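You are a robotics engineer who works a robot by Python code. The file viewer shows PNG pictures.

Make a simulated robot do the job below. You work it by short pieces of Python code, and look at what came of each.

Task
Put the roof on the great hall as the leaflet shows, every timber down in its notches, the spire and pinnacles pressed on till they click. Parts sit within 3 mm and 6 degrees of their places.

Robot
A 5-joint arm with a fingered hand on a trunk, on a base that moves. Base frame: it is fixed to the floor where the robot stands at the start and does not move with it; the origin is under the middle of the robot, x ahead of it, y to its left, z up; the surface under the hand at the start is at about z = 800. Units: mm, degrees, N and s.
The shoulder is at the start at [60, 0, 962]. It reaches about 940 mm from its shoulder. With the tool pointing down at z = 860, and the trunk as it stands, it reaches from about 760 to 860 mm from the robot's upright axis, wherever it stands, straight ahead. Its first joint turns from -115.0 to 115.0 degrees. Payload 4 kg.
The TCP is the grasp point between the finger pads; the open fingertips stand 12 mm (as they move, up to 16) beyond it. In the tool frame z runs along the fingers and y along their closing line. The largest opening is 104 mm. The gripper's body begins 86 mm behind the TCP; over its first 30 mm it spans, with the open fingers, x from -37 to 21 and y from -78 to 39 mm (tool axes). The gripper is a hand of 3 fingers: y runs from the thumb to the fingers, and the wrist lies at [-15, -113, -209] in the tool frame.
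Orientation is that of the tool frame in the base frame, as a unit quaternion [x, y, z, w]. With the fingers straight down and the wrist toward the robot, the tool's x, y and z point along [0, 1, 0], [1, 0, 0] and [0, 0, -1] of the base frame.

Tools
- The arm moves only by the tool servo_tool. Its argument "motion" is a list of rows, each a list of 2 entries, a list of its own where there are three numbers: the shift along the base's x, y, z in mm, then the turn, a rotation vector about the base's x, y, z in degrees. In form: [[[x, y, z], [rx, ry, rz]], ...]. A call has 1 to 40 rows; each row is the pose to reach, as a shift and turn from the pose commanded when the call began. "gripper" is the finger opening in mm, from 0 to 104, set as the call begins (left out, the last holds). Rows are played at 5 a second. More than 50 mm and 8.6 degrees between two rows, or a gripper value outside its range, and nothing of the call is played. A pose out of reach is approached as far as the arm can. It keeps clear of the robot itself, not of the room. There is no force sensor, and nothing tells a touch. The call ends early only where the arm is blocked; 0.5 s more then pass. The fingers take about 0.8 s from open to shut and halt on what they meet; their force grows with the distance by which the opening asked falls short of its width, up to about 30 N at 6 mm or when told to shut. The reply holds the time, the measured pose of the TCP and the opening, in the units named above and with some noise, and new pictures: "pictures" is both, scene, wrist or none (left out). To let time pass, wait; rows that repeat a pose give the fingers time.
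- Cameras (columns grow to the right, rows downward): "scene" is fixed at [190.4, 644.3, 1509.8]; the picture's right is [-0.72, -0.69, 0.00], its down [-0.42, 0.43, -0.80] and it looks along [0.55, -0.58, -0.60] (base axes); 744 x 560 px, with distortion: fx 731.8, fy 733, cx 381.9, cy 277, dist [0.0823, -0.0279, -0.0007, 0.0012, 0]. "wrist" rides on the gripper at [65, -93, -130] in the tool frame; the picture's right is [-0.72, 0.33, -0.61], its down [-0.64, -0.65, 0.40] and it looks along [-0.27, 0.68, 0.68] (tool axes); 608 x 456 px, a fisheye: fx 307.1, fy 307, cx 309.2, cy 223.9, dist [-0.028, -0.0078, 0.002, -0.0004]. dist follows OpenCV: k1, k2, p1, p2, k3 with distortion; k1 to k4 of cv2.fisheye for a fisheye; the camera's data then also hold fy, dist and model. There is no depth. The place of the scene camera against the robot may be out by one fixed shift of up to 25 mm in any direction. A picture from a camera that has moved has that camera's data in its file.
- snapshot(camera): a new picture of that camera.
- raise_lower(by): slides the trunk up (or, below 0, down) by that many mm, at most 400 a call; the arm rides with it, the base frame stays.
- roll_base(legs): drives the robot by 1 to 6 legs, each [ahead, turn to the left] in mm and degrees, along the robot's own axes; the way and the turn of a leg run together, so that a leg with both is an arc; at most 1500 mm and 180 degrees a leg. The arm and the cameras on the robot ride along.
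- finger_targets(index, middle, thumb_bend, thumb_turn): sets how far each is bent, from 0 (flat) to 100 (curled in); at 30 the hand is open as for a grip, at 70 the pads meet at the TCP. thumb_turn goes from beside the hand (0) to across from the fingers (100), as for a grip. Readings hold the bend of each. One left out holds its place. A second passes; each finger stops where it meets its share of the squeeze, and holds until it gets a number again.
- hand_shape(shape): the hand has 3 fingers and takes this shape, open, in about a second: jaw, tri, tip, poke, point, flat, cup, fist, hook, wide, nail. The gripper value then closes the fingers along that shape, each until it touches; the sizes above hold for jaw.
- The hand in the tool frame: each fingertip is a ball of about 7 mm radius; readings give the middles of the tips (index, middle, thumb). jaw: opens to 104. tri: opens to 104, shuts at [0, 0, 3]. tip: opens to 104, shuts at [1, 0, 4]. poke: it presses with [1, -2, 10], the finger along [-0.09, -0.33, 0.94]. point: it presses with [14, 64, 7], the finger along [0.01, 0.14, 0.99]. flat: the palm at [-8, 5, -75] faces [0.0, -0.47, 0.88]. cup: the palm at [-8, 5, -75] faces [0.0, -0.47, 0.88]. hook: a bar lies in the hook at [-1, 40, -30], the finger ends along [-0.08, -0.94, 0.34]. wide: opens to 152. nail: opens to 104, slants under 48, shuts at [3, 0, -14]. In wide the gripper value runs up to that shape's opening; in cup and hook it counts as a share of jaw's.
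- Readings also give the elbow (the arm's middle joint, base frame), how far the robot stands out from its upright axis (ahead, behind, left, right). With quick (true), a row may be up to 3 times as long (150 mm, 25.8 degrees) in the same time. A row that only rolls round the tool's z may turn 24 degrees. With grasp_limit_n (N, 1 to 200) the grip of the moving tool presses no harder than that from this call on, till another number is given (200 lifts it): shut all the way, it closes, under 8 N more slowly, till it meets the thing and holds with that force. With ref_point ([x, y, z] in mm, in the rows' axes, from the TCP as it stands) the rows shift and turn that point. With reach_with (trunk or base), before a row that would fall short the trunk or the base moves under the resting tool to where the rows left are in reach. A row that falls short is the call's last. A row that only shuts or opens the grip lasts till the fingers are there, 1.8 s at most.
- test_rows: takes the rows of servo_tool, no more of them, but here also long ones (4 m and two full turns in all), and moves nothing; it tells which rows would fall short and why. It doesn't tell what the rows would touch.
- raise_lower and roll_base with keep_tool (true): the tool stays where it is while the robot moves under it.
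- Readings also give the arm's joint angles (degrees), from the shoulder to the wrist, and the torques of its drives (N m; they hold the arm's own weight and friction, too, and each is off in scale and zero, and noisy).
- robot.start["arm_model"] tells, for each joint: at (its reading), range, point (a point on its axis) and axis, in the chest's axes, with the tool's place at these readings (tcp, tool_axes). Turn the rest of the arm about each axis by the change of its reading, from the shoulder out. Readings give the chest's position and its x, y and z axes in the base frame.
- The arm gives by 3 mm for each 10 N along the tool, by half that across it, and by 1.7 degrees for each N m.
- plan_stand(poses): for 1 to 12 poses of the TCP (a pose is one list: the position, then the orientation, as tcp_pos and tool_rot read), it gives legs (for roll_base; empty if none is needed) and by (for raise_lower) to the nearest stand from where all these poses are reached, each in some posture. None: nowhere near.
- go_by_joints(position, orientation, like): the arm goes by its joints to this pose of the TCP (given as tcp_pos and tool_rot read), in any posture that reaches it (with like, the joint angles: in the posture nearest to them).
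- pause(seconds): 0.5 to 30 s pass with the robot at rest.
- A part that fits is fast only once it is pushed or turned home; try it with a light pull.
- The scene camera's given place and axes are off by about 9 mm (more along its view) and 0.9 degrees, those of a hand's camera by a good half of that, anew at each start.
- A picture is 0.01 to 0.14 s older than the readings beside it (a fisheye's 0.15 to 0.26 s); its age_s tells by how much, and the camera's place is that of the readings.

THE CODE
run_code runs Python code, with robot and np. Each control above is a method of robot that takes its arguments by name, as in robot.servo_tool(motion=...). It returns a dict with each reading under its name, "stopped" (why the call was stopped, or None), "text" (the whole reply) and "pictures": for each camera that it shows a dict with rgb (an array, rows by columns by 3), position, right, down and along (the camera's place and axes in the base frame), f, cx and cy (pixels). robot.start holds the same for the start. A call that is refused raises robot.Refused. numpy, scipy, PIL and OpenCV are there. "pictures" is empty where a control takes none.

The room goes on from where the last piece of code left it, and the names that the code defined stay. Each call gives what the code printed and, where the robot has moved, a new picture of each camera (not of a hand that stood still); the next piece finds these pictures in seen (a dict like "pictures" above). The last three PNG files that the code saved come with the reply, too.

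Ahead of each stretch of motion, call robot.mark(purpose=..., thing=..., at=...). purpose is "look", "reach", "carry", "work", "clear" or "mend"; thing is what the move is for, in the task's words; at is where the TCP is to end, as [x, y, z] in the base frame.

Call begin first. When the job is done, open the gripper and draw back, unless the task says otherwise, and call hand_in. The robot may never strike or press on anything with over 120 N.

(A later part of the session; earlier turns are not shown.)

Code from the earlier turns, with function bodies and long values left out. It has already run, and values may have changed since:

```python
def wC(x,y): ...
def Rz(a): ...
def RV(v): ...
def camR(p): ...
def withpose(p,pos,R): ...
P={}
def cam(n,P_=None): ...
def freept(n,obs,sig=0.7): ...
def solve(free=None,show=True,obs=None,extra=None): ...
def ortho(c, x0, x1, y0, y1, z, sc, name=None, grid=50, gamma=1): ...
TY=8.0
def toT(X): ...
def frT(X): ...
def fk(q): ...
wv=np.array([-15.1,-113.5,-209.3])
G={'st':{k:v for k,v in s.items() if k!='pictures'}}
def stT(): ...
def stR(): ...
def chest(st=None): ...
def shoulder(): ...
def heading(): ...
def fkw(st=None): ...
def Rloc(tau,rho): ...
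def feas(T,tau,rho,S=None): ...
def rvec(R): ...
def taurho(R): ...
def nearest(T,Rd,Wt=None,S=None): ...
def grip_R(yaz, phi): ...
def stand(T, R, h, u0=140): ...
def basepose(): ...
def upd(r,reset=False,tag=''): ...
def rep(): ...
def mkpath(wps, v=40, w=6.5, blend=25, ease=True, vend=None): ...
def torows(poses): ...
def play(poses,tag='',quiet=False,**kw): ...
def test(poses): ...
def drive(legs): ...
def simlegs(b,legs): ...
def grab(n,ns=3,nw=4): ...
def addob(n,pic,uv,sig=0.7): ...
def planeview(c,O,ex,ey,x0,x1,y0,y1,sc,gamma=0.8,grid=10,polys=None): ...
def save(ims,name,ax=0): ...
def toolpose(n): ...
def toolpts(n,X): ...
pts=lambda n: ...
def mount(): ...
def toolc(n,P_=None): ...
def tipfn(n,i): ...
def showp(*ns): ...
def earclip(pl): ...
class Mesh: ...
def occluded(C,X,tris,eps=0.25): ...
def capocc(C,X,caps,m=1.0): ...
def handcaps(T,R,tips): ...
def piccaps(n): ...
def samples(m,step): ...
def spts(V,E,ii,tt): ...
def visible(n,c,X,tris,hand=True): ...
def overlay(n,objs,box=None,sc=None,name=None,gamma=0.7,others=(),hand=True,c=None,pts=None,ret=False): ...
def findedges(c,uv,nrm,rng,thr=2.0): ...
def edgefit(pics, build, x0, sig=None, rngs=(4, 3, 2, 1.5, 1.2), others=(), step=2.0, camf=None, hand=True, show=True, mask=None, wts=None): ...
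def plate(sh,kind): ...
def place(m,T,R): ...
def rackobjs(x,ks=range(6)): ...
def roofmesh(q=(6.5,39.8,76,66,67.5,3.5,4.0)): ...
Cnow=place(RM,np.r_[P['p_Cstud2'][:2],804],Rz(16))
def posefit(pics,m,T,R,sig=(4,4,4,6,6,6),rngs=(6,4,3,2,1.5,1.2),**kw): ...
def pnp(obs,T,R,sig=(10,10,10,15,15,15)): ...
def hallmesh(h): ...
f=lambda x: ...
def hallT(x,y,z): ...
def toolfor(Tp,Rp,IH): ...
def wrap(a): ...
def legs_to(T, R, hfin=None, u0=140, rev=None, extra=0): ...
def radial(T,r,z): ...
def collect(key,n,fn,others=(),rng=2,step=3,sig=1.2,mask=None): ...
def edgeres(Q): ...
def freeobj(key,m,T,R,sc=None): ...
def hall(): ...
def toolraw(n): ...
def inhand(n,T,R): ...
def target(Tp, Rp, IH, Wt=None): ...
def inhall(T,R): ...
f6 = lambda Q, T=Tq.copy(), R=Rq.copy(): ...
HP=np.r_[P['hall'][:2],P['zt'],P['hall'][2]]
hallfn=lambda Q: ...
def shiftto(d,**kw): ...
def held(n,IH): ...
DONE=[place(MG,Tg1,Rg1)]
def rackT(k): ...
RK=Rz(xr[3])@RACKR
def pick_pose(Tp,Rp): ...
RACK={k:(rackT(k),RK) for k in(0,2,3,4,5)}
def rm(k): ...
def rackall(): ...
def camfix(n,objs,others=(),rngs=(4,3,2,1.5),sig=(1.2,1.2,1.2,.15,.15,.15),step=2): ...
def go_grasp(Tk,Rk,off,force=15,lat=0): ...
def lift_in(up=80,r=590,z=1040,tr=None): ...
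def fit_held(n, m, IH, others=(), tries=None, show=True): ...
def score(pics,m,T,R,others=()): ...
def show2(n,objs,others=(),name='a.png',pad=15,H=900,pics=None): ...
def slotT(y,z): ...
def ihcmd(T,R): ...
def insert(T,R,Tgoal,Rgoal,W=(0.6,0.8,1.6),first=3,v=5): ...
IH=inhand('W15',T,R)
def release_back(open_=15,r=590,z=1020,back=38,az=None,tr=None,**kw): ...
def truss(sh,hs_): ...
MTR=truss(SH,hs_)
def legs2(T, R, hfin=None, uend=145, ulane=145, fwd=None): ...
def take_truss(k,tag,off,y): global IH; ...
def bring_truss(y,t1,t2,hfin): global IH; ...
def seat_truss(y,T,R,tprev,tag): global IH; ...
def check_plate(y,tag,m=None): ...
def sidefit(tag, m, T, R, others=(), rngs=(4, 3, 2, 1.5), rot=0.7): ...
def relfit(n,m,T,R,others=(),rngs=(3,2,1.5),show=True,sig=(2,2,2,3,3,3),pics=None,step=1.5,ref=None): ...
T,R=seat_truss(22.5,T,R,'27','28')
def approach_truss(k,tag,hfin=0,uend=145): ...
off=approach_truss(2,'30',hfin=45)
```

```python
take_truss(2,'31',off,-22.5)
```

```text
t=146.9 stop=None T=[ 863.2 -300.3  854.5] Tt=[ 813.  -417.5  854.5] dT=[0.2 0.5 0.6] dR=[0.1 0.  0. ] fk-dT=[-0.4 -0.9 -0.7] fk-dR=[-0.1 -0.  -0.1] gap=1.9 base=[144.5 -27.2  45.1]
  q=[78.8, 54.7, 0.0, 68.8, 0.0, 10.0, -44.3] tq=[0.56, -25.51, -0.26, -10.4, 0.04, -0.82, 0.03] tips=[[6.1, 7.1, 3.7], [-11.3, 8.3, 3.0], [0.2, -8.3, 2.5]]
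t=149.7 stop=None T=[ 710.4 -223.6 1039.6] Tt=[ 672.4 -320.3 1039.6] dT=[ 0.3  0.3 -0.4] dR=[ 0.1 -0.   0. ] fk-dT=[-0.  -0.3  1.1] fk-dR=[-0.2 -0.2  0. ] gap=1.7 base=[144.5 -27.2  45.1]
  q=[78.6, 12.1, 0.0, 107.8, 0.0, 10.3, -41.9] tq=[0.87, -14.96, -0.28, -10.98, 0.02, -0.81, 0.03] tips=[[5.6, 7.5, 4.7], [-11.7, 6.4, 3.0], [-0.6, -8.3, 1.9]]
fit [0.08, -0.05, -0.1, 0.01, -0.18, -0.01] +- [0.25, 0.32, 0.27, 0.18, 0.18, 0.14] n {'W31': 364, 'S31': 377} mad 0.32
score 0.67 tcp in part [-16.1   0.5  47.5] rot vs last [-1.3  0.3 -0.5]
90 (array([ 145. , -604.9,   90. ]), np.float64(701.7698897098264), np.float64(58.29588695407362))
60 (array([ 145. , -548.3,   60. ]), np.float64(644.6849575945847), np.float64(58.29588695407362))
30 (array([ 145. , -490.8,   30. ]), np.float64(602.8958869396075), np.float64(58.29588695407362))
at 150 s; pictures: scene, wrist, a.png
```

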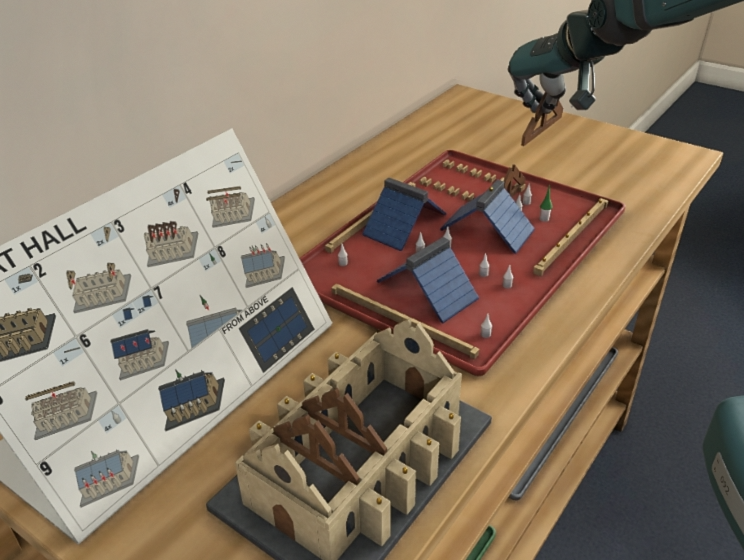

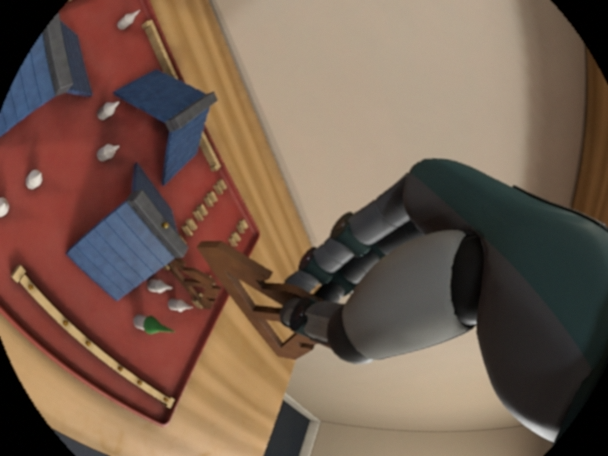

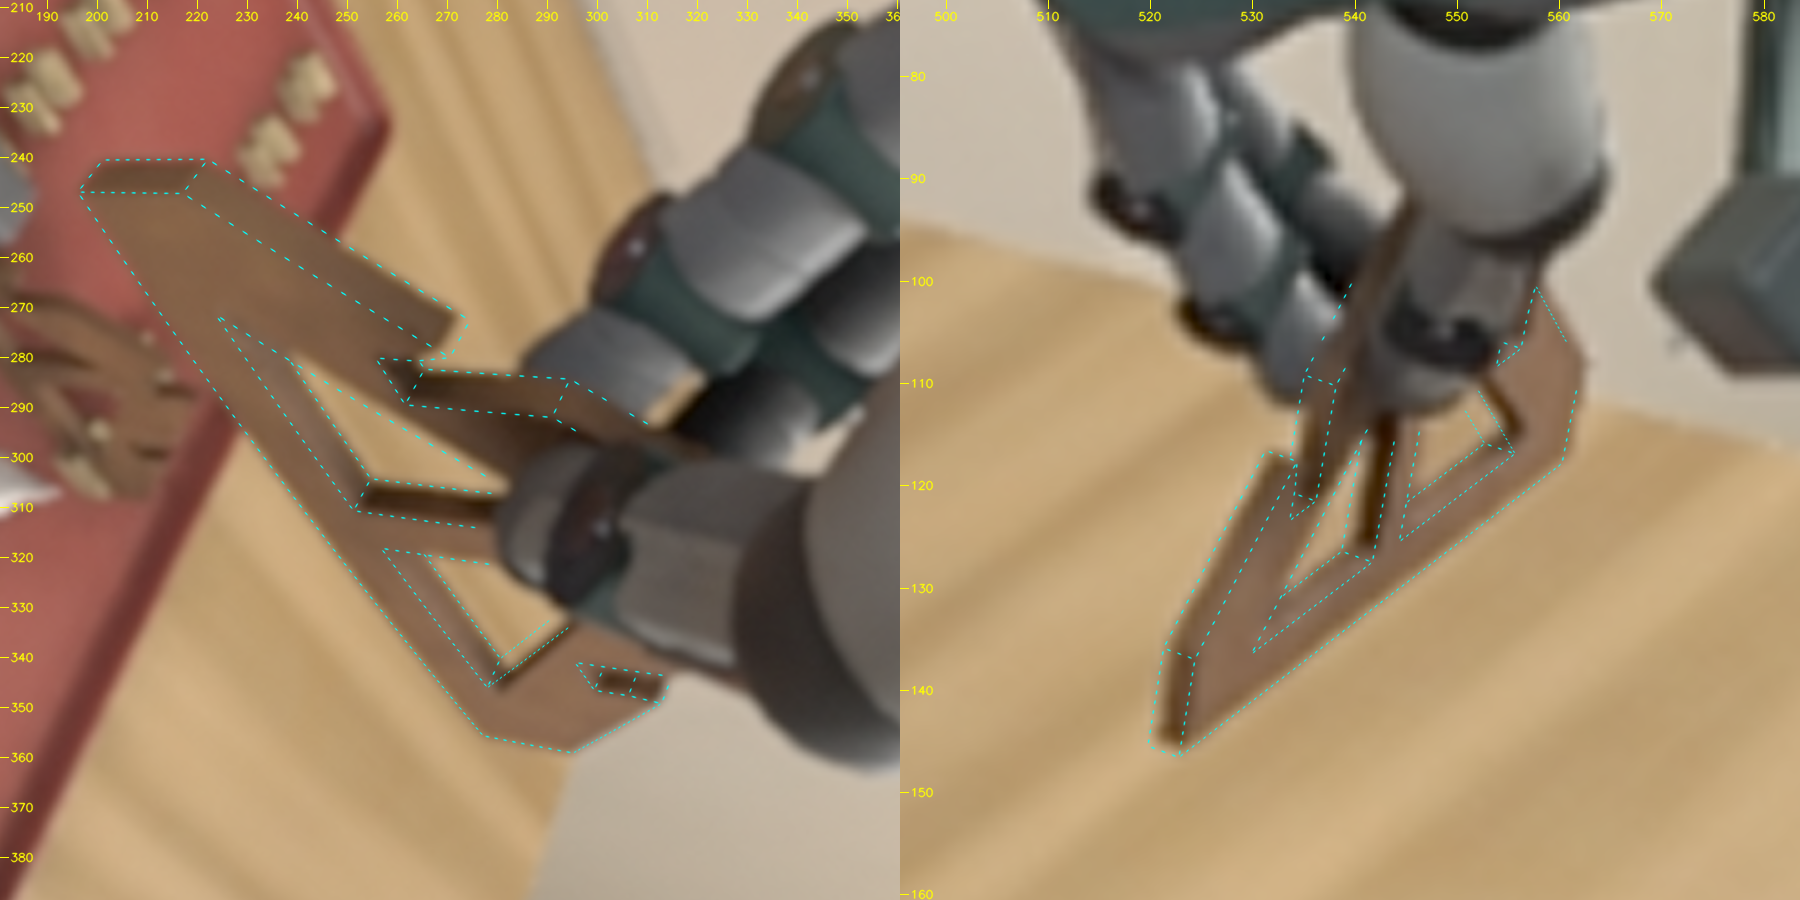

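```python
T,R=bring_truss(-22.5,'32','33',60)
```

```text
legs [[0.0, 45.0], [-521.1, 0.0], [0.0, -30.1]] -> [ 145.  -548.3   60. ] [644.7  58.3] [ 0. -0.]
t=156.5 stop=None T=[ 816.4 -595.4 1041. ] Tt=[ 725.6 -703.2 1041. ] dT=[0. 0. 0.] dR=[-0.1  0.   0.1] fk-dT=[ 0.4  0.8 -0.4] fk-dR=[ 0.1 -0.  -0.1] gap=1.5 base=[ 141.7 -550.4   59.6]
  q=[78.6, 12.2, 0.0, 107.8, 0.0, 10.3, -41.9] tq=[0.83, -14.86, -0.28, -10.26, 0.07, -0.97, -0.01] tips=[[6.9, 5.5, 3.9], [-10.8, 7.3, 4.0], [0.8, -7.6, 4.0]]
fit [0.22, -0.01, -0.37, 0.22, -0.15, 0.03] +- [0.23, 0.19, 0.21, 0.15, 0.2, 0.11] n {'W32': 344, 'S32': 279} mad 0.36
score 0.64 tcp in part [-16.5  -0.6  49.4] rot vs last [ 1.1  2.2 -3. ]
[603.1 168.5 940.9] 50.749457701191304 -40.568683406744526 [1.6 1.4 0.5]
every row is in reach
fingertips at the last pose, as now bent (base frame): [[569.0, 257.0, 934.0], [584.0, 259.0, 943.0], [575.0, 243.0, 936.0]]
t=162.2 stop=None T=[572.  250.5 940.8] Tt=[601.3 168.5 940.8] dT=[-1.8 -0.3 -0.1] dR=[-0.1  0.   0. ] fk-dT=[ 1.   0.8 -1.2] fk-dR=[-0.   0.1 -0. ] gap=1.0 base=[ 141.5 -550.2   59.6]
  q=[1.6, 52.9, 0.0, 59.3, 0.0, 17.2, -40.5] tq=[0.48, -26.25, -0.28, -11.58, 0.02, -0.84, 0.02] tips=[[3.7, 6.2, 3.3], [-11.0, 6.1, 3.1], [-0.1, -8.1, 2.2]]
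fit [0.65, -0.87, 0.0, -0.28, -1.12, -1.3] +- [0.13, 0.12, 0.12, 0.32, 0.19, 0.14] n {'W33': 274, 'S33': 374} mad 0.68
hall score 0.73 cam err [-0.43, -0.26, 0.33, 0.1, -0.01, -0.17] part score 0.29 in hall [ -0.2 -23.8   6.9] [ 1.2  0.4 -0.9]
at 162 s; pictures: scene, wrist, a.png
```

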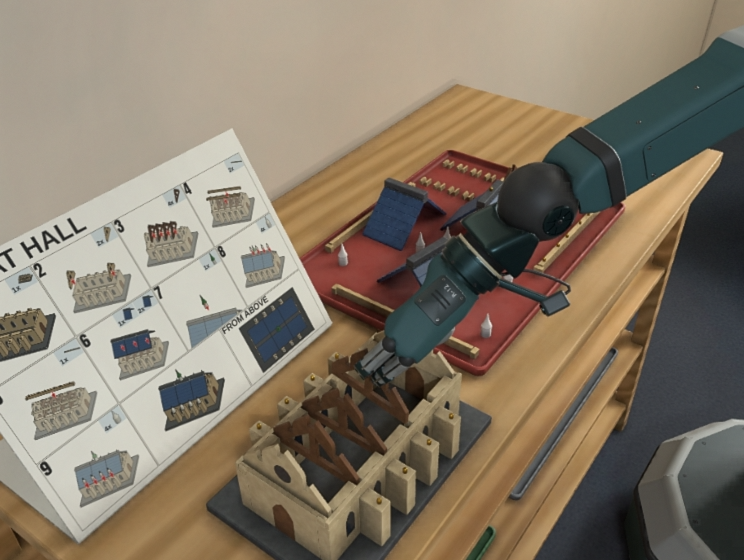

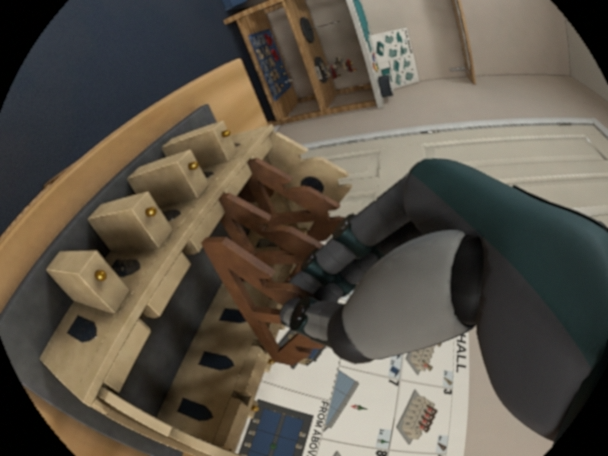

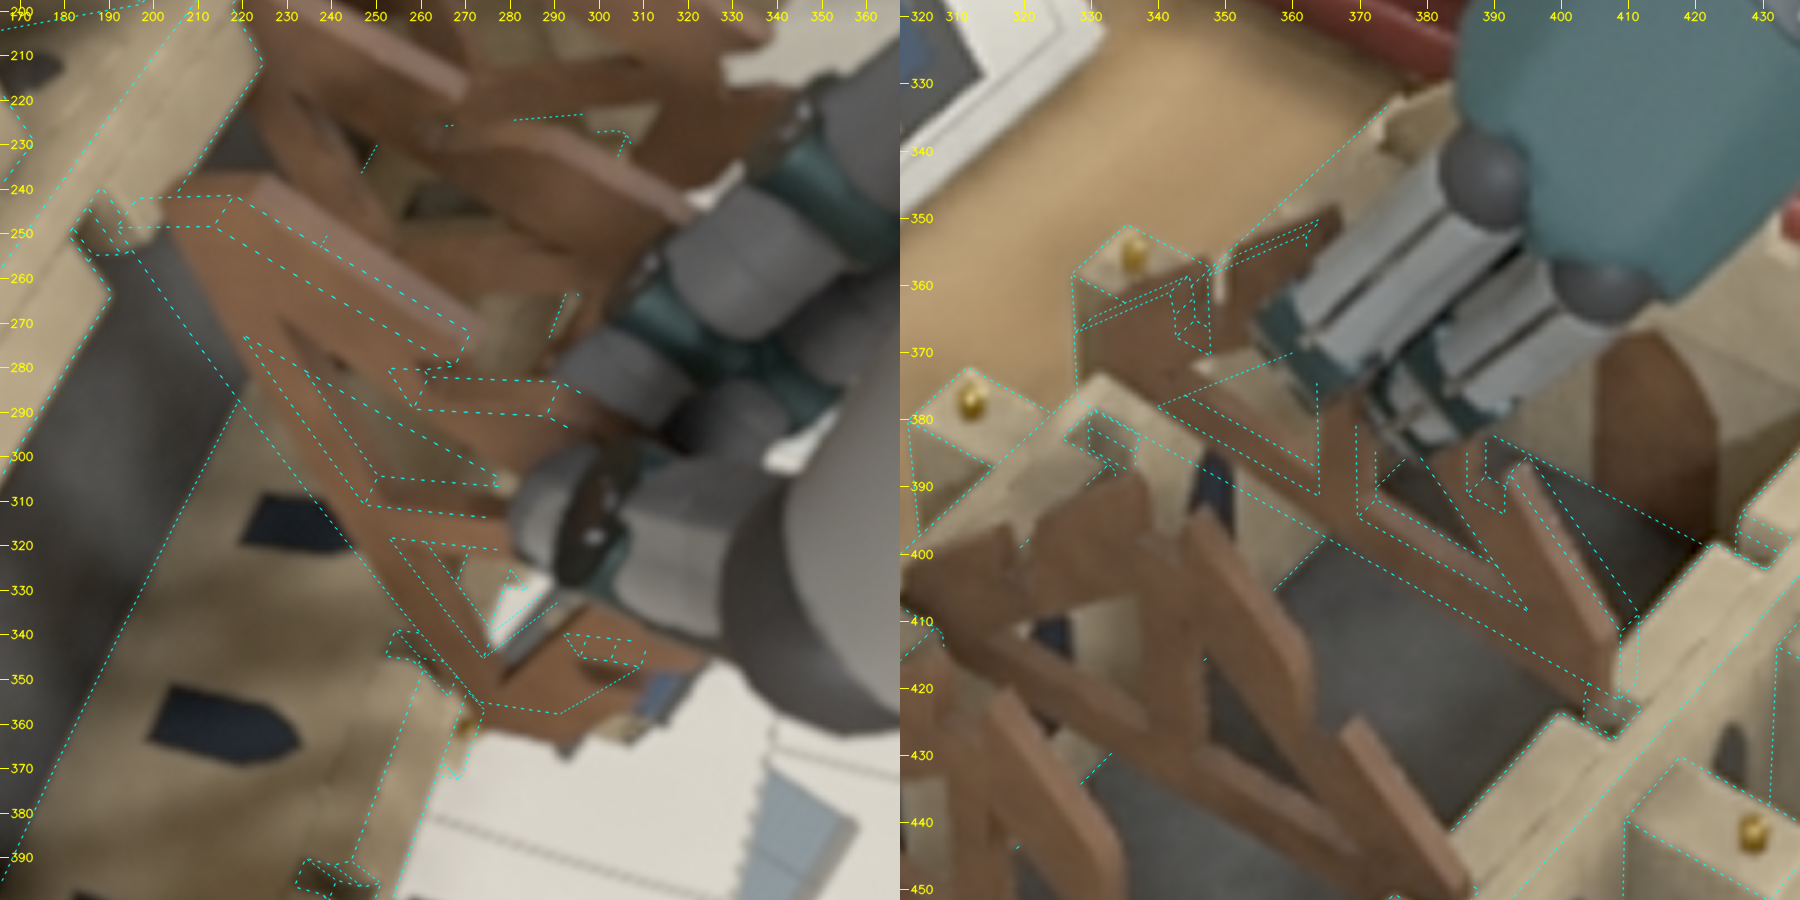

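```python
tr=[(a,b,c) for a in(0,3) for b in(0,-3) for c in(3,7)]
T,R,IH2=fit_held('33',MTR,IH,others=[hall()]+DONE,tries=tr); print('in hall',*inhall(T,R))
show2('33',[place(MTR,T,R),hall()],others=DONE,pad=25)
```

```text
fit [0.04, -0.01, -0.01, 0.02, -0.01, 0.01] +- [0.08, 0.08, 0.07, 0.19, 0.12, 0.08] n {'W33': 368, 'S33': 441} mad 0.31
score 0.63 tcp in part [-16.    0.5  47.7] rot vs last [ 1.1 -2.4  7.2]
in hall [  0.4 -23.6   9.1] [ 4.3 -0.4 -6.5]
at 162 s; pictures: a.png
```

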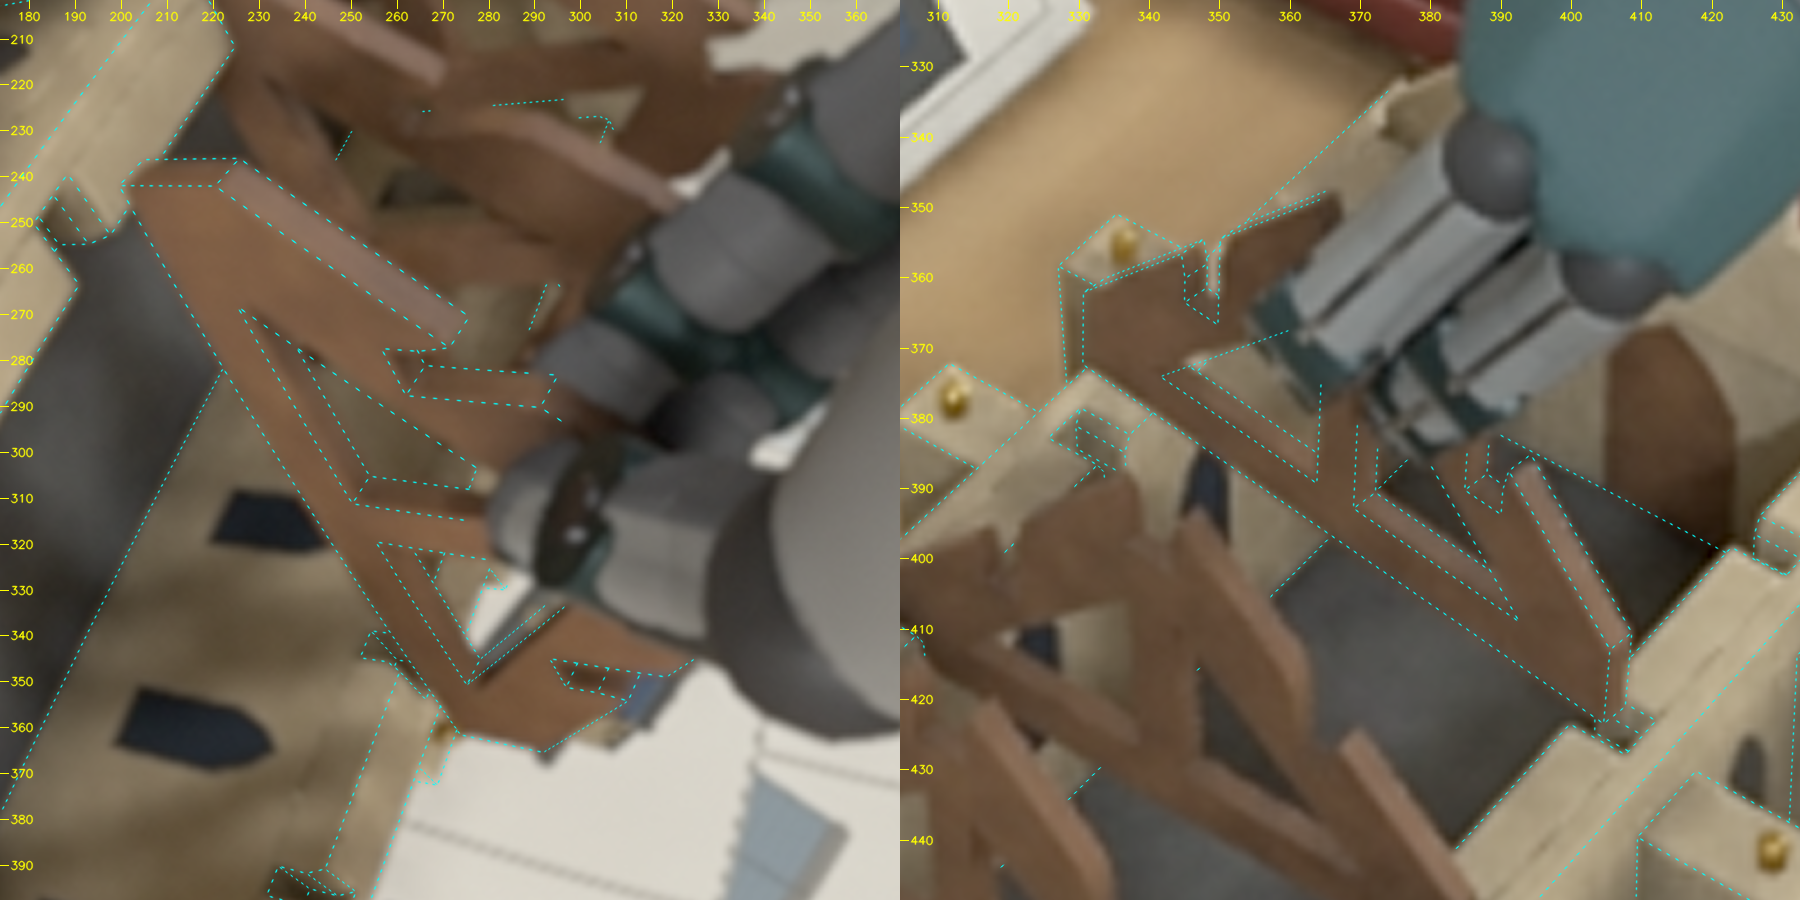

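```python
IH=IH2
def need_alpha(IH,Tp,Rp):
    T,R=toolfor(Tp,Rp,IH); a=taurho(R)[2]; Wp=T+R@wv; d=Wp-shoulder(); return a-TY,np.degrees(np.arctan2(d[1],d[0]))-TY,np.hypot(*d[:2])
print(need_alpha(IH,slotT(-22.5,0),Rz(HP[3])))
robot.mark(purpose='carry',thing='truss',at=hallT(-17,-22.5,39).tolist())
r=robot.roll_base(legs=[[0,-42]],keep_tool=True); upd(r,True); print(r['stopped']); rep(); print(need_alpha(IH,slotT(-22.5,0),Rz(HP[3])))
grab('34',ns=2,nw=3)
T,R=relfit('34',MTR,*held('34',IH),others=DONE)
show2('34',[place(MTR,T,R),hall()],others=DONE,pad=25)
```

```text
(np.float64(62.83887096652282), np.float64(57.14827060227769), np.float64(648.5993696791846))
None
t=164.8 stop=None T=[574.5 250.  941.2] Tt=[603.7 167.6 941.2] dT=[0. 0. 0.] dR=[ 0.1  0.1 -0.1] fk-dT=[-0.   1.2 -1.1] fk-dR=[-0.1 -0.1  0.1] gap=2.0 base=[ 141.5 -550.2   48.3]
  q=[-10.4, 53.1, 0.0, 58.9, 0.0, 17.3, -40.2] tq=[0.33, -26.8, -0.39, -10.94, 0.04, -0.92, 0.06] tips=[[4.6, 5.7, 3.1], [-9.8, 6.9, 3.4], [-1.9, -6.6, 2.0]]
(np.float64(62.83887096652282), np.float64(58.186070865784586), np.float64(649.3784682053245))
fit [-0.37, 0.55, -0.47, -0.4, 0.77, 1.55] +- [0.12, 0.13, 0.11, 0.31, 0.17, 0.13] n {'W34': 317, 'S34': 400} mad 0.67
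hall score 0.74 cam err [0.87, 0.29, 0.27, 0.03, -0.03, -0.17] part score 0.34 in hall [  2.4 -23.6   7.8] [ 4.2  0.7 -4.6]
at 165 s; pictures: scene, wrist, a.png
```

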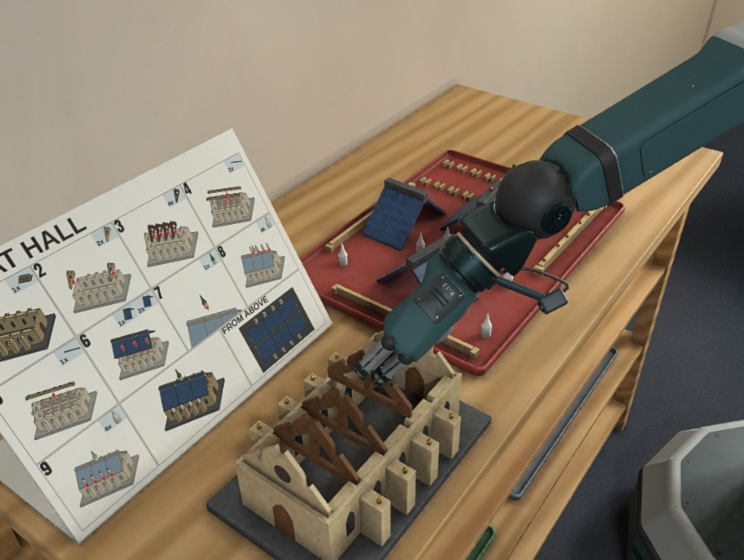

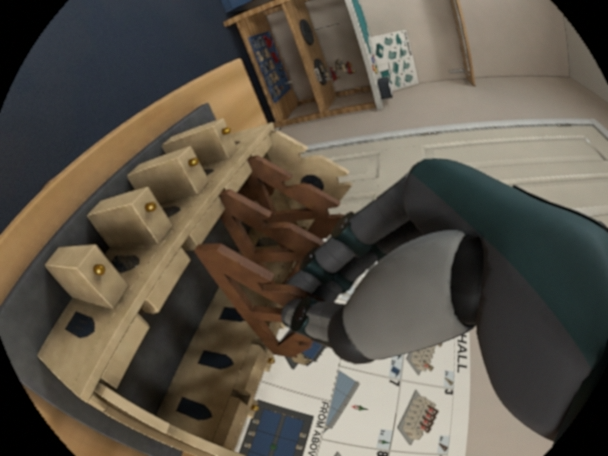

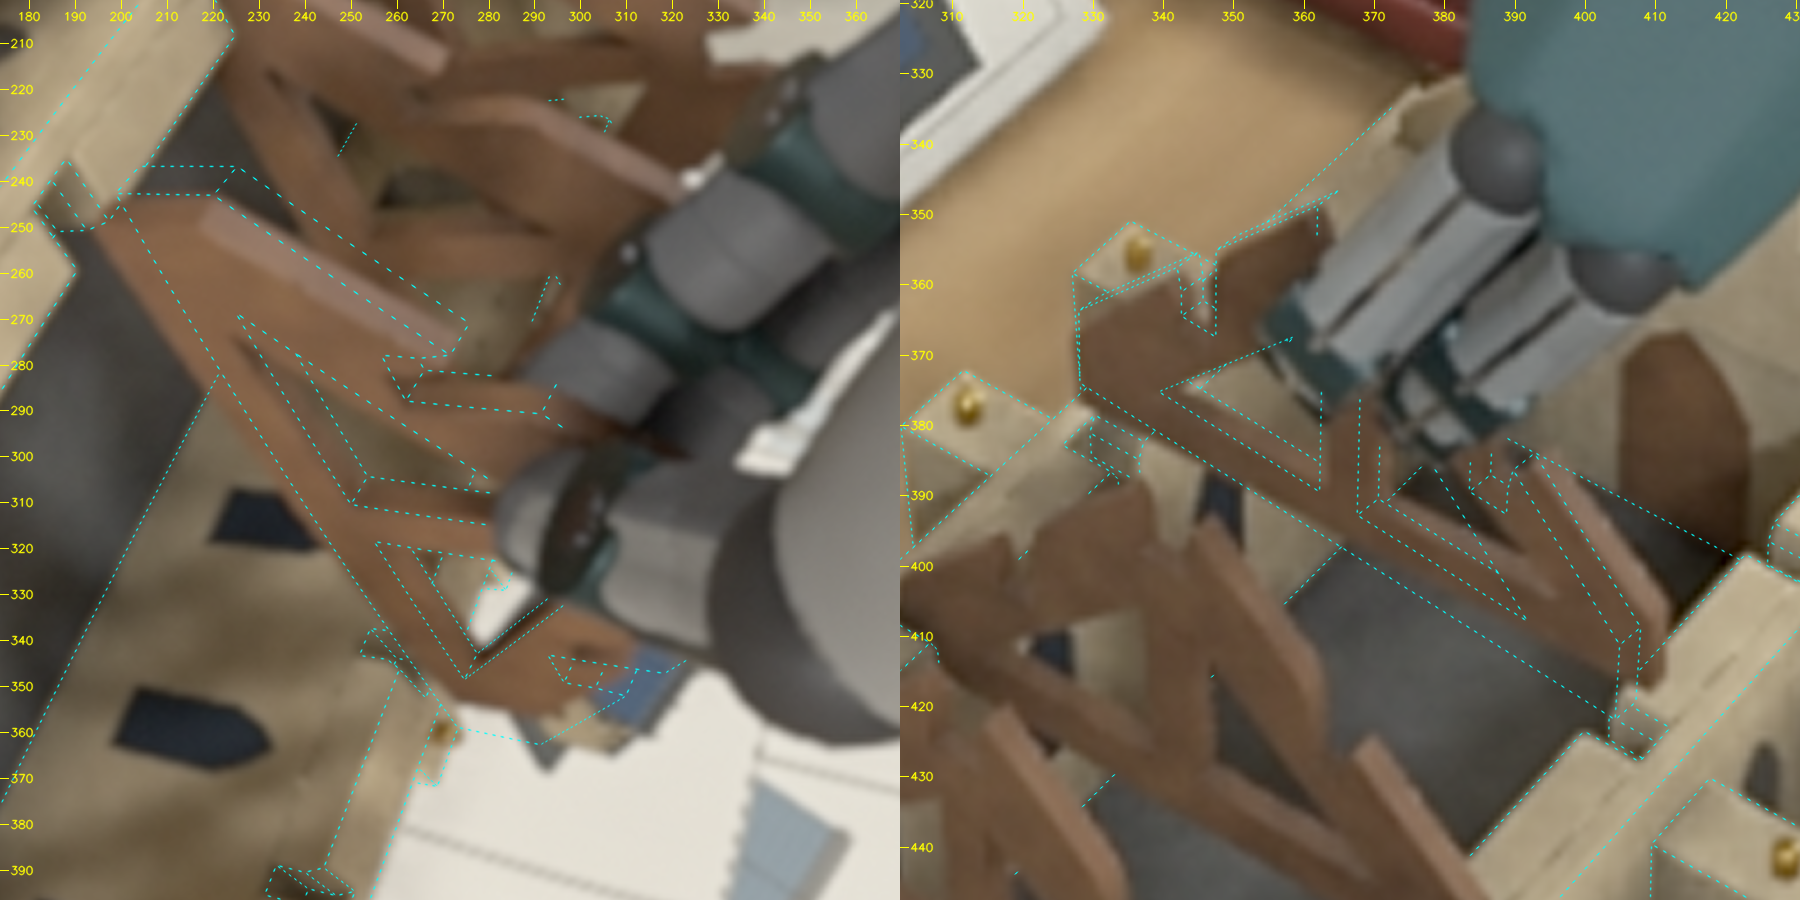

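```python
play([(G['T'],G['R'])]*2,gripper=0,grasp_limit_n=200); grab('35',ns=2,nw=3)
def relfit2(n,m,IH,others=(),tries=None):
    relfit(n,m,*held(n,IH),others=others,show=False,rngs=(2,))
    T,R,ih=fit_held(n,m,IH,others=[hall()]+list(others),tries=tries); print('cam err',P['e_tW'+n],'in hall',*inhall(T,R)); return T,R,ih
T,R,IH2=relfit2('35',MTR,IH,DONE,tries=[(0,0,0),(0,1,-3),(-1,2,-6),(-1,3,-9),(-3,2,-6),(2,2,-6)])
print(need_alpha(IH2,slotT(-22.5,0),Rz(HP[3])))
show2('35',[place(MTR,T,R),hall()],others=DONE,pad=25)
```

```text
t=165.5 stop=None T=[574.2 250.2 941.2] Tt=[603.4 167.9 941.2] dT=[-0.3  0.2  0. ] dR=[ 0.1  0.1 -0.1] fk-dT=[ 0.1  1.2 -1.1] fk-dR=[-0.1 -0.1  0.1] gap=1.0 base=[ 141.6 -550.2   48.4]
  q=[-10.4, 53.1, 0.0, 58.9, 0.0, 17.3, -40.2] tq=[0.53, -26.46, -0.3, -11.01, 0.02, -0.94, 0.02] tips=[[5.8, 5.8, 3.5], [-11.3, 7.3, 2.9], [-1.9, -6.6, 2.0]]
fit [0.04, -0.0, -0.01, 0.03, -0.0, -0.01] +- [0.09, 0.08, 0.08, 0.2, 0.11, 0.08] n {'W35': 357, 'S35': 447} mad 0.33
score 0.63 tcp in part [-15.8  -0.1  46.8] rot vs last [ 1.1  1.9 -7.8]
cam err [-0.1  0.3  0.6] in hall [  0.1 -25.4   9. ] [-0.4  1.1  0.3]
(np.float64(57.74269779994971), np.float64(59.23330530975811), np.float64(634.1128661139722))
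at 166 s; pictures: scene, wrist, a.png
```

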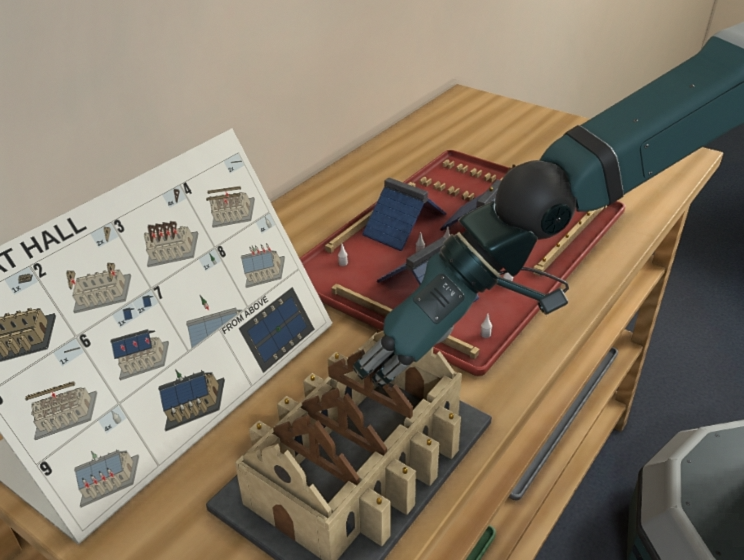

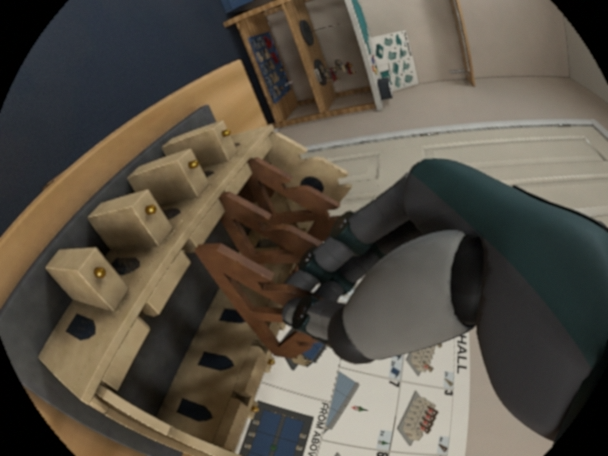

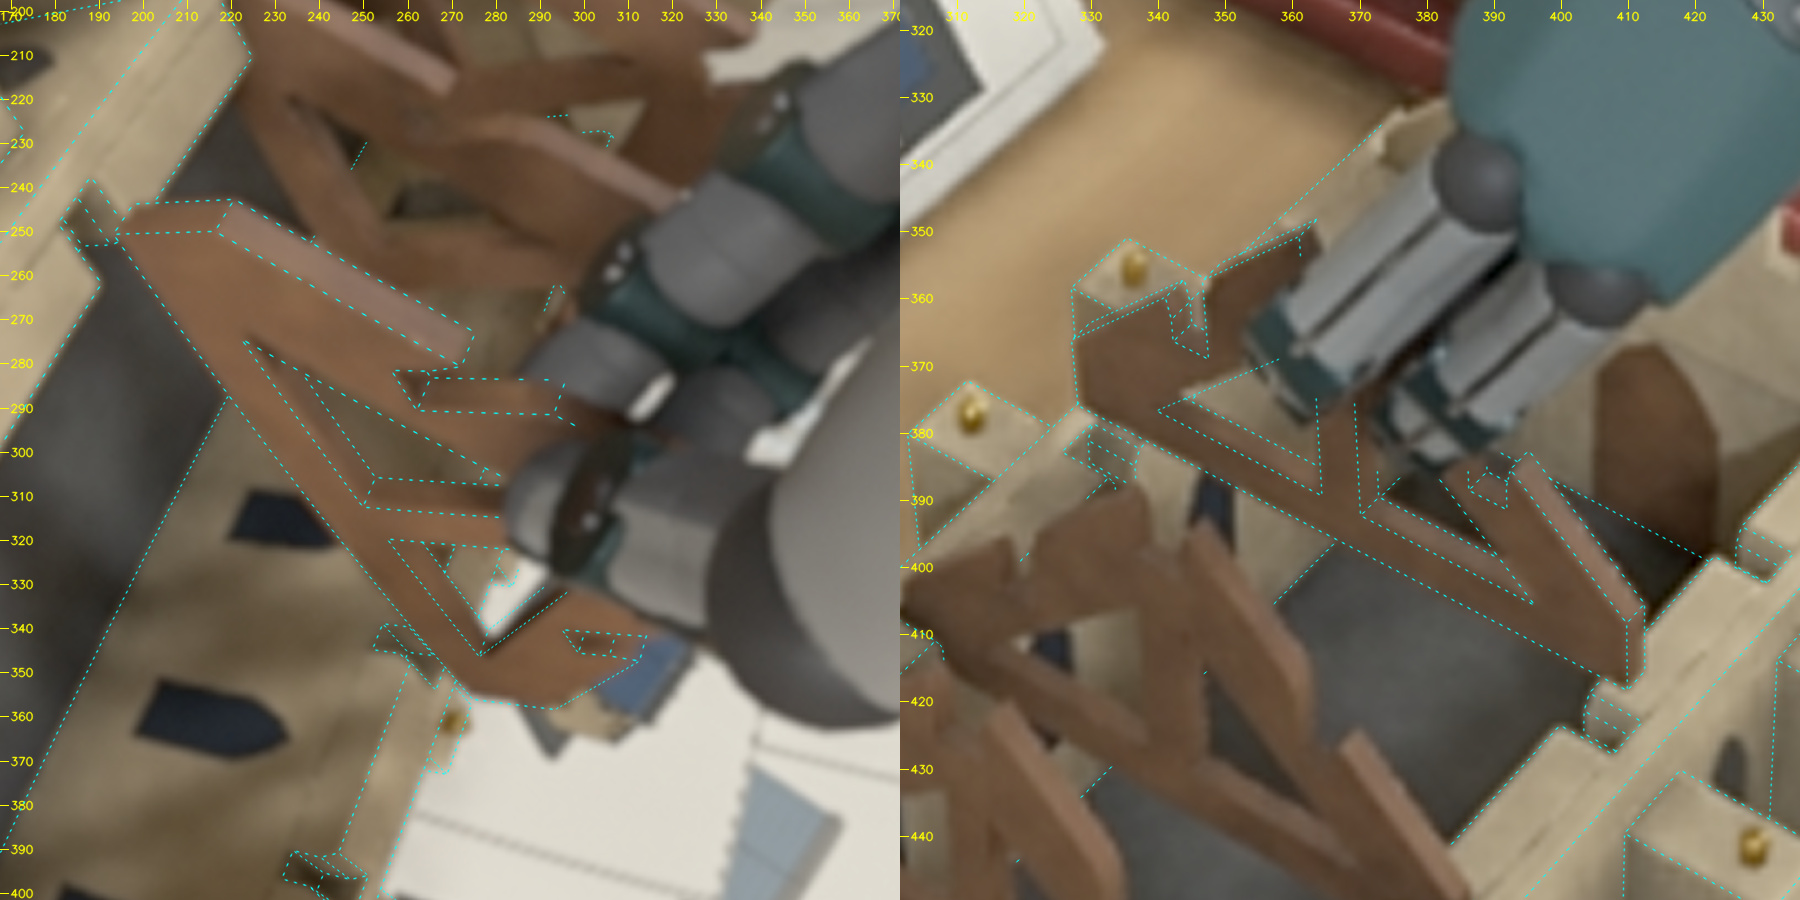

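```python
IH=IH2
insert(T,R,hallT(0.3,-22.5,1.5),Rz(HP[3]),first=4); grab('36',ns=2,nw=3)
T,R,IH=relfit2('36',MTR,IH,DONE,tries=[(0,0,0),(0,-1,3),(0,1,-3)])
show2('36',[place(MTR,T,R),hall()],others=DONE,pad=25)
```

```text
left error [0.7 0.6 0.2] shift [-0.2  2.  -7.7]
t=166.6 stop=None T=[573.2 252.9 932.6] Tt=[602.8 170.7 932.6] dT=[-0.8  0.9 -0.9] dR=[ 0.2  0.1 -0.1] fk-dT=[0.6 0.8 0.1] fk-dR=[-0.1 -0.1  0.2] gap=1.0 base=[ 141.5 -550.2   48.3]
  q=[-10.5, 53.4, 0.0, 60.2, 0.0, 14.4, -40.1] tq=[0.34, -26.58, -0.35, -10.61, 0.03, -1.01, 0.02] tips=[[5.8, 5.8, 3.5], [-11.3, 7.3, 2.9], [0.0, -7.8, 2.2]]
fit [0.03, -0.01, -0.01, 0.02, 0.01, -0.0] +- [0.09, 0.08, 0.08, 0.2, 0.12, 0.08] n {'W36': 341, 'S36': 438} mad 0.36
score 0.61 tcp in part [-15.7  -0.2  47.4] rot vs last [0.2 0.2 0.3]
cam err [0.2 0.6 1.8] in hall [  0.9 -22.3   1.7] [ 0.6  0.7 -0. ]
at 167 s; pictures: scene, wrist, a.png
```

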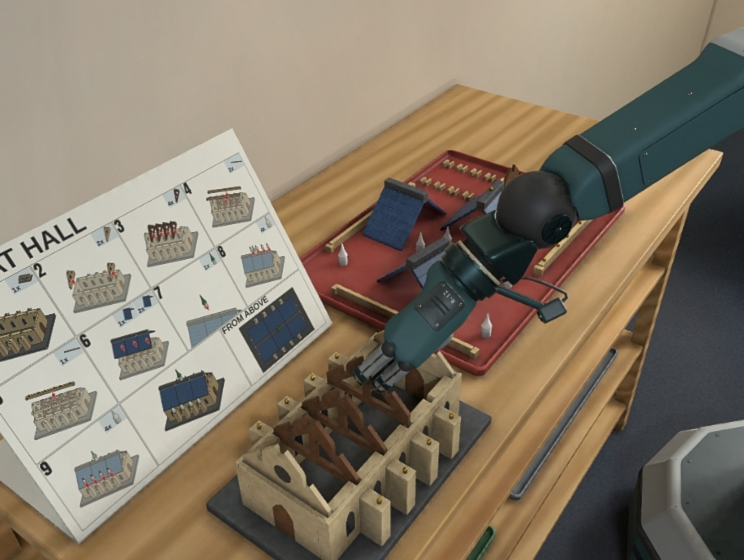

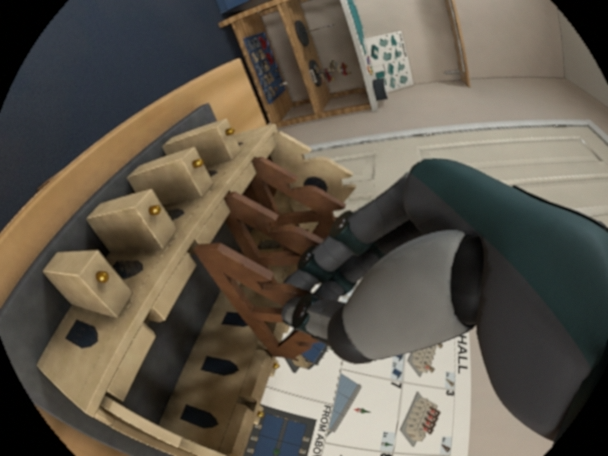

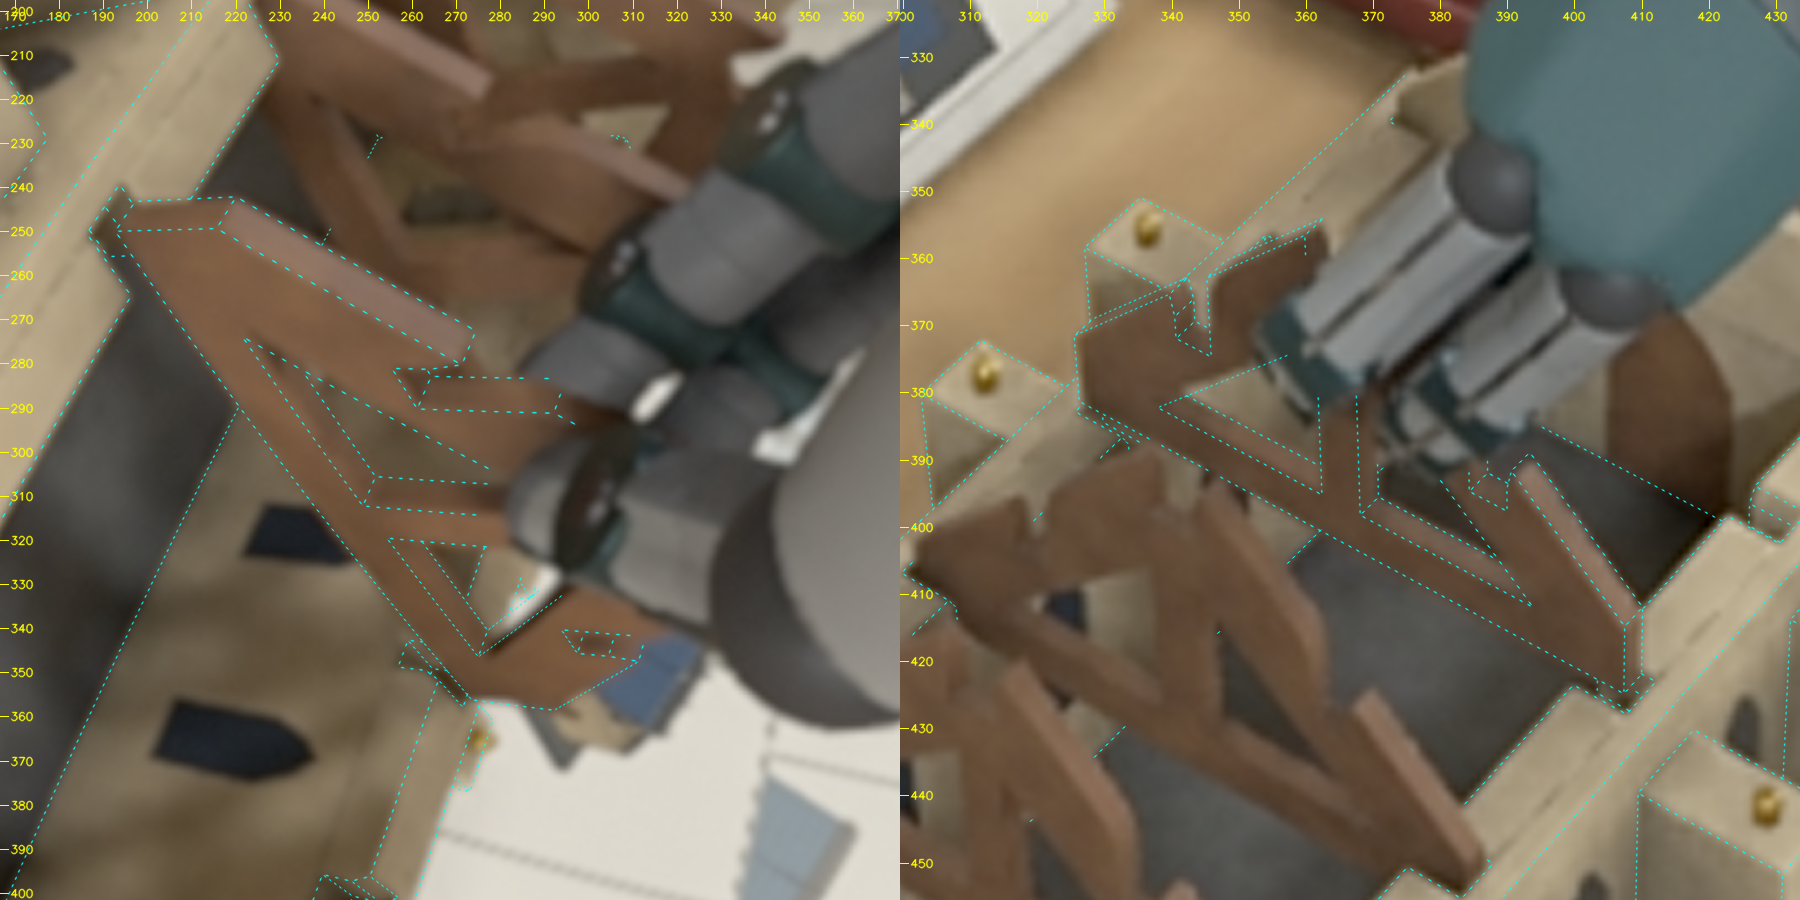

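```python
insert(T,R,hallT(0.2,-22.5,-8.9),Rz(HP[3]),first=2); grab('37',ns=2,nw=3)
T,R=relfit('37',MTR,*held('37',IH),others=DONE)
```

```text
left error [0.6 0.5 0.2] shift [ -0.9  -0.2 -10.7]
t=167.8 stop=None T=[573.5 252.4 925.1] Tt=[603.  170.1 925.1] dT=[0.3 0.7 2.2] dR=[ 0.4  0.  -0.1] fk-dT=[ 0.4 -0.2  0.9] fk-dR=[ 0.  -0.1  0.1] gap=1.4 base=[ 141.7 -551.6   48.4]
  q=[-10.5, 53.7, 0.0, 61.0, 0.0, 13.0, -40.2] tq=[3.24, -21.58, -0.34, -7.91, 0.04, -0.11, -0.01] tips=[[5.8, 5.8, 3.5], [-11.3, 7.3, 2.9], [0.0, -7.8, 2.2]]
fit [1.67, 0.91, -0.27, 1.23, -1.25, -0.08] +- [0.16, 0.13, 0.14, 0.27, 0.24, 0.15] n {'W37': 276, 'S37': 367} mad 0.74
hall score 0.76 cam err [0.24, 0.11, -0.24, 0.05, -0.03, -0.14] part score 0.33 in hall [  0.7 -22.2  -6.6] [ 1.8 -0.9  0. ]
at 168 s; pictures: scene, wrist
```

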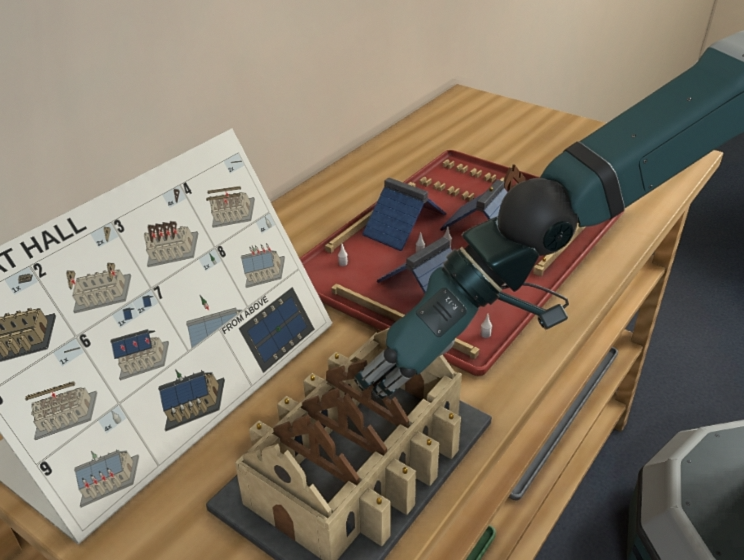

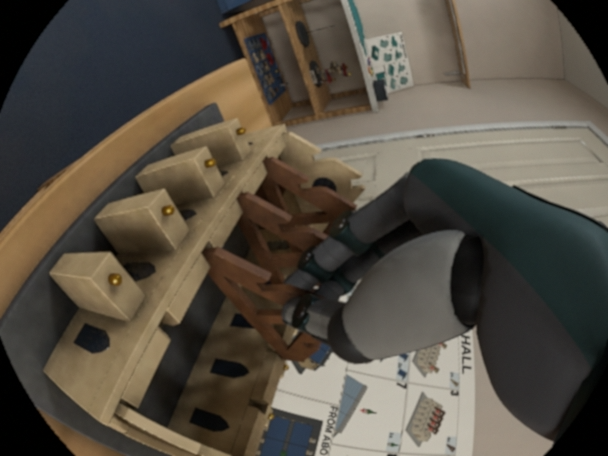

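```python
T,R,IH2=relfit2('37',MTR,IH,DONE,tries=[(0,0,0),(0,-3,0),(0,-6,0),(0,3,0),(0,6,0),(0,-9,0)])
print('feet',[inhall(T+R@[x,0,0],R)[0] for x in(-56,56)])
show2('37',[place(MTR,T,R),hall()],others=DONE,pad=25)
```

```text
fit [0.03, 0.02, -0.01, 0.06, -0.04, 0.01] +- [0.1, 0.08, 0.08, 0.22, 0.13, 0.09] n {'W37': 344, 'S37': 419} mad 0.35
score 0.63 tcp in part [-15.2  -0.3  46.9] rot vs last [-0.5 -6.1 -0. ]
cam err [ 0.2  0.1 -0.2] in hall [  3.3 -22.6  -4. ] [ 1.2 -5.6 -0.3]
feet [array([-52.4, -22.3,  -9.4]), array([ 59.1, -22.9,   1.5])]
at 168 s; pictures: a.png
```

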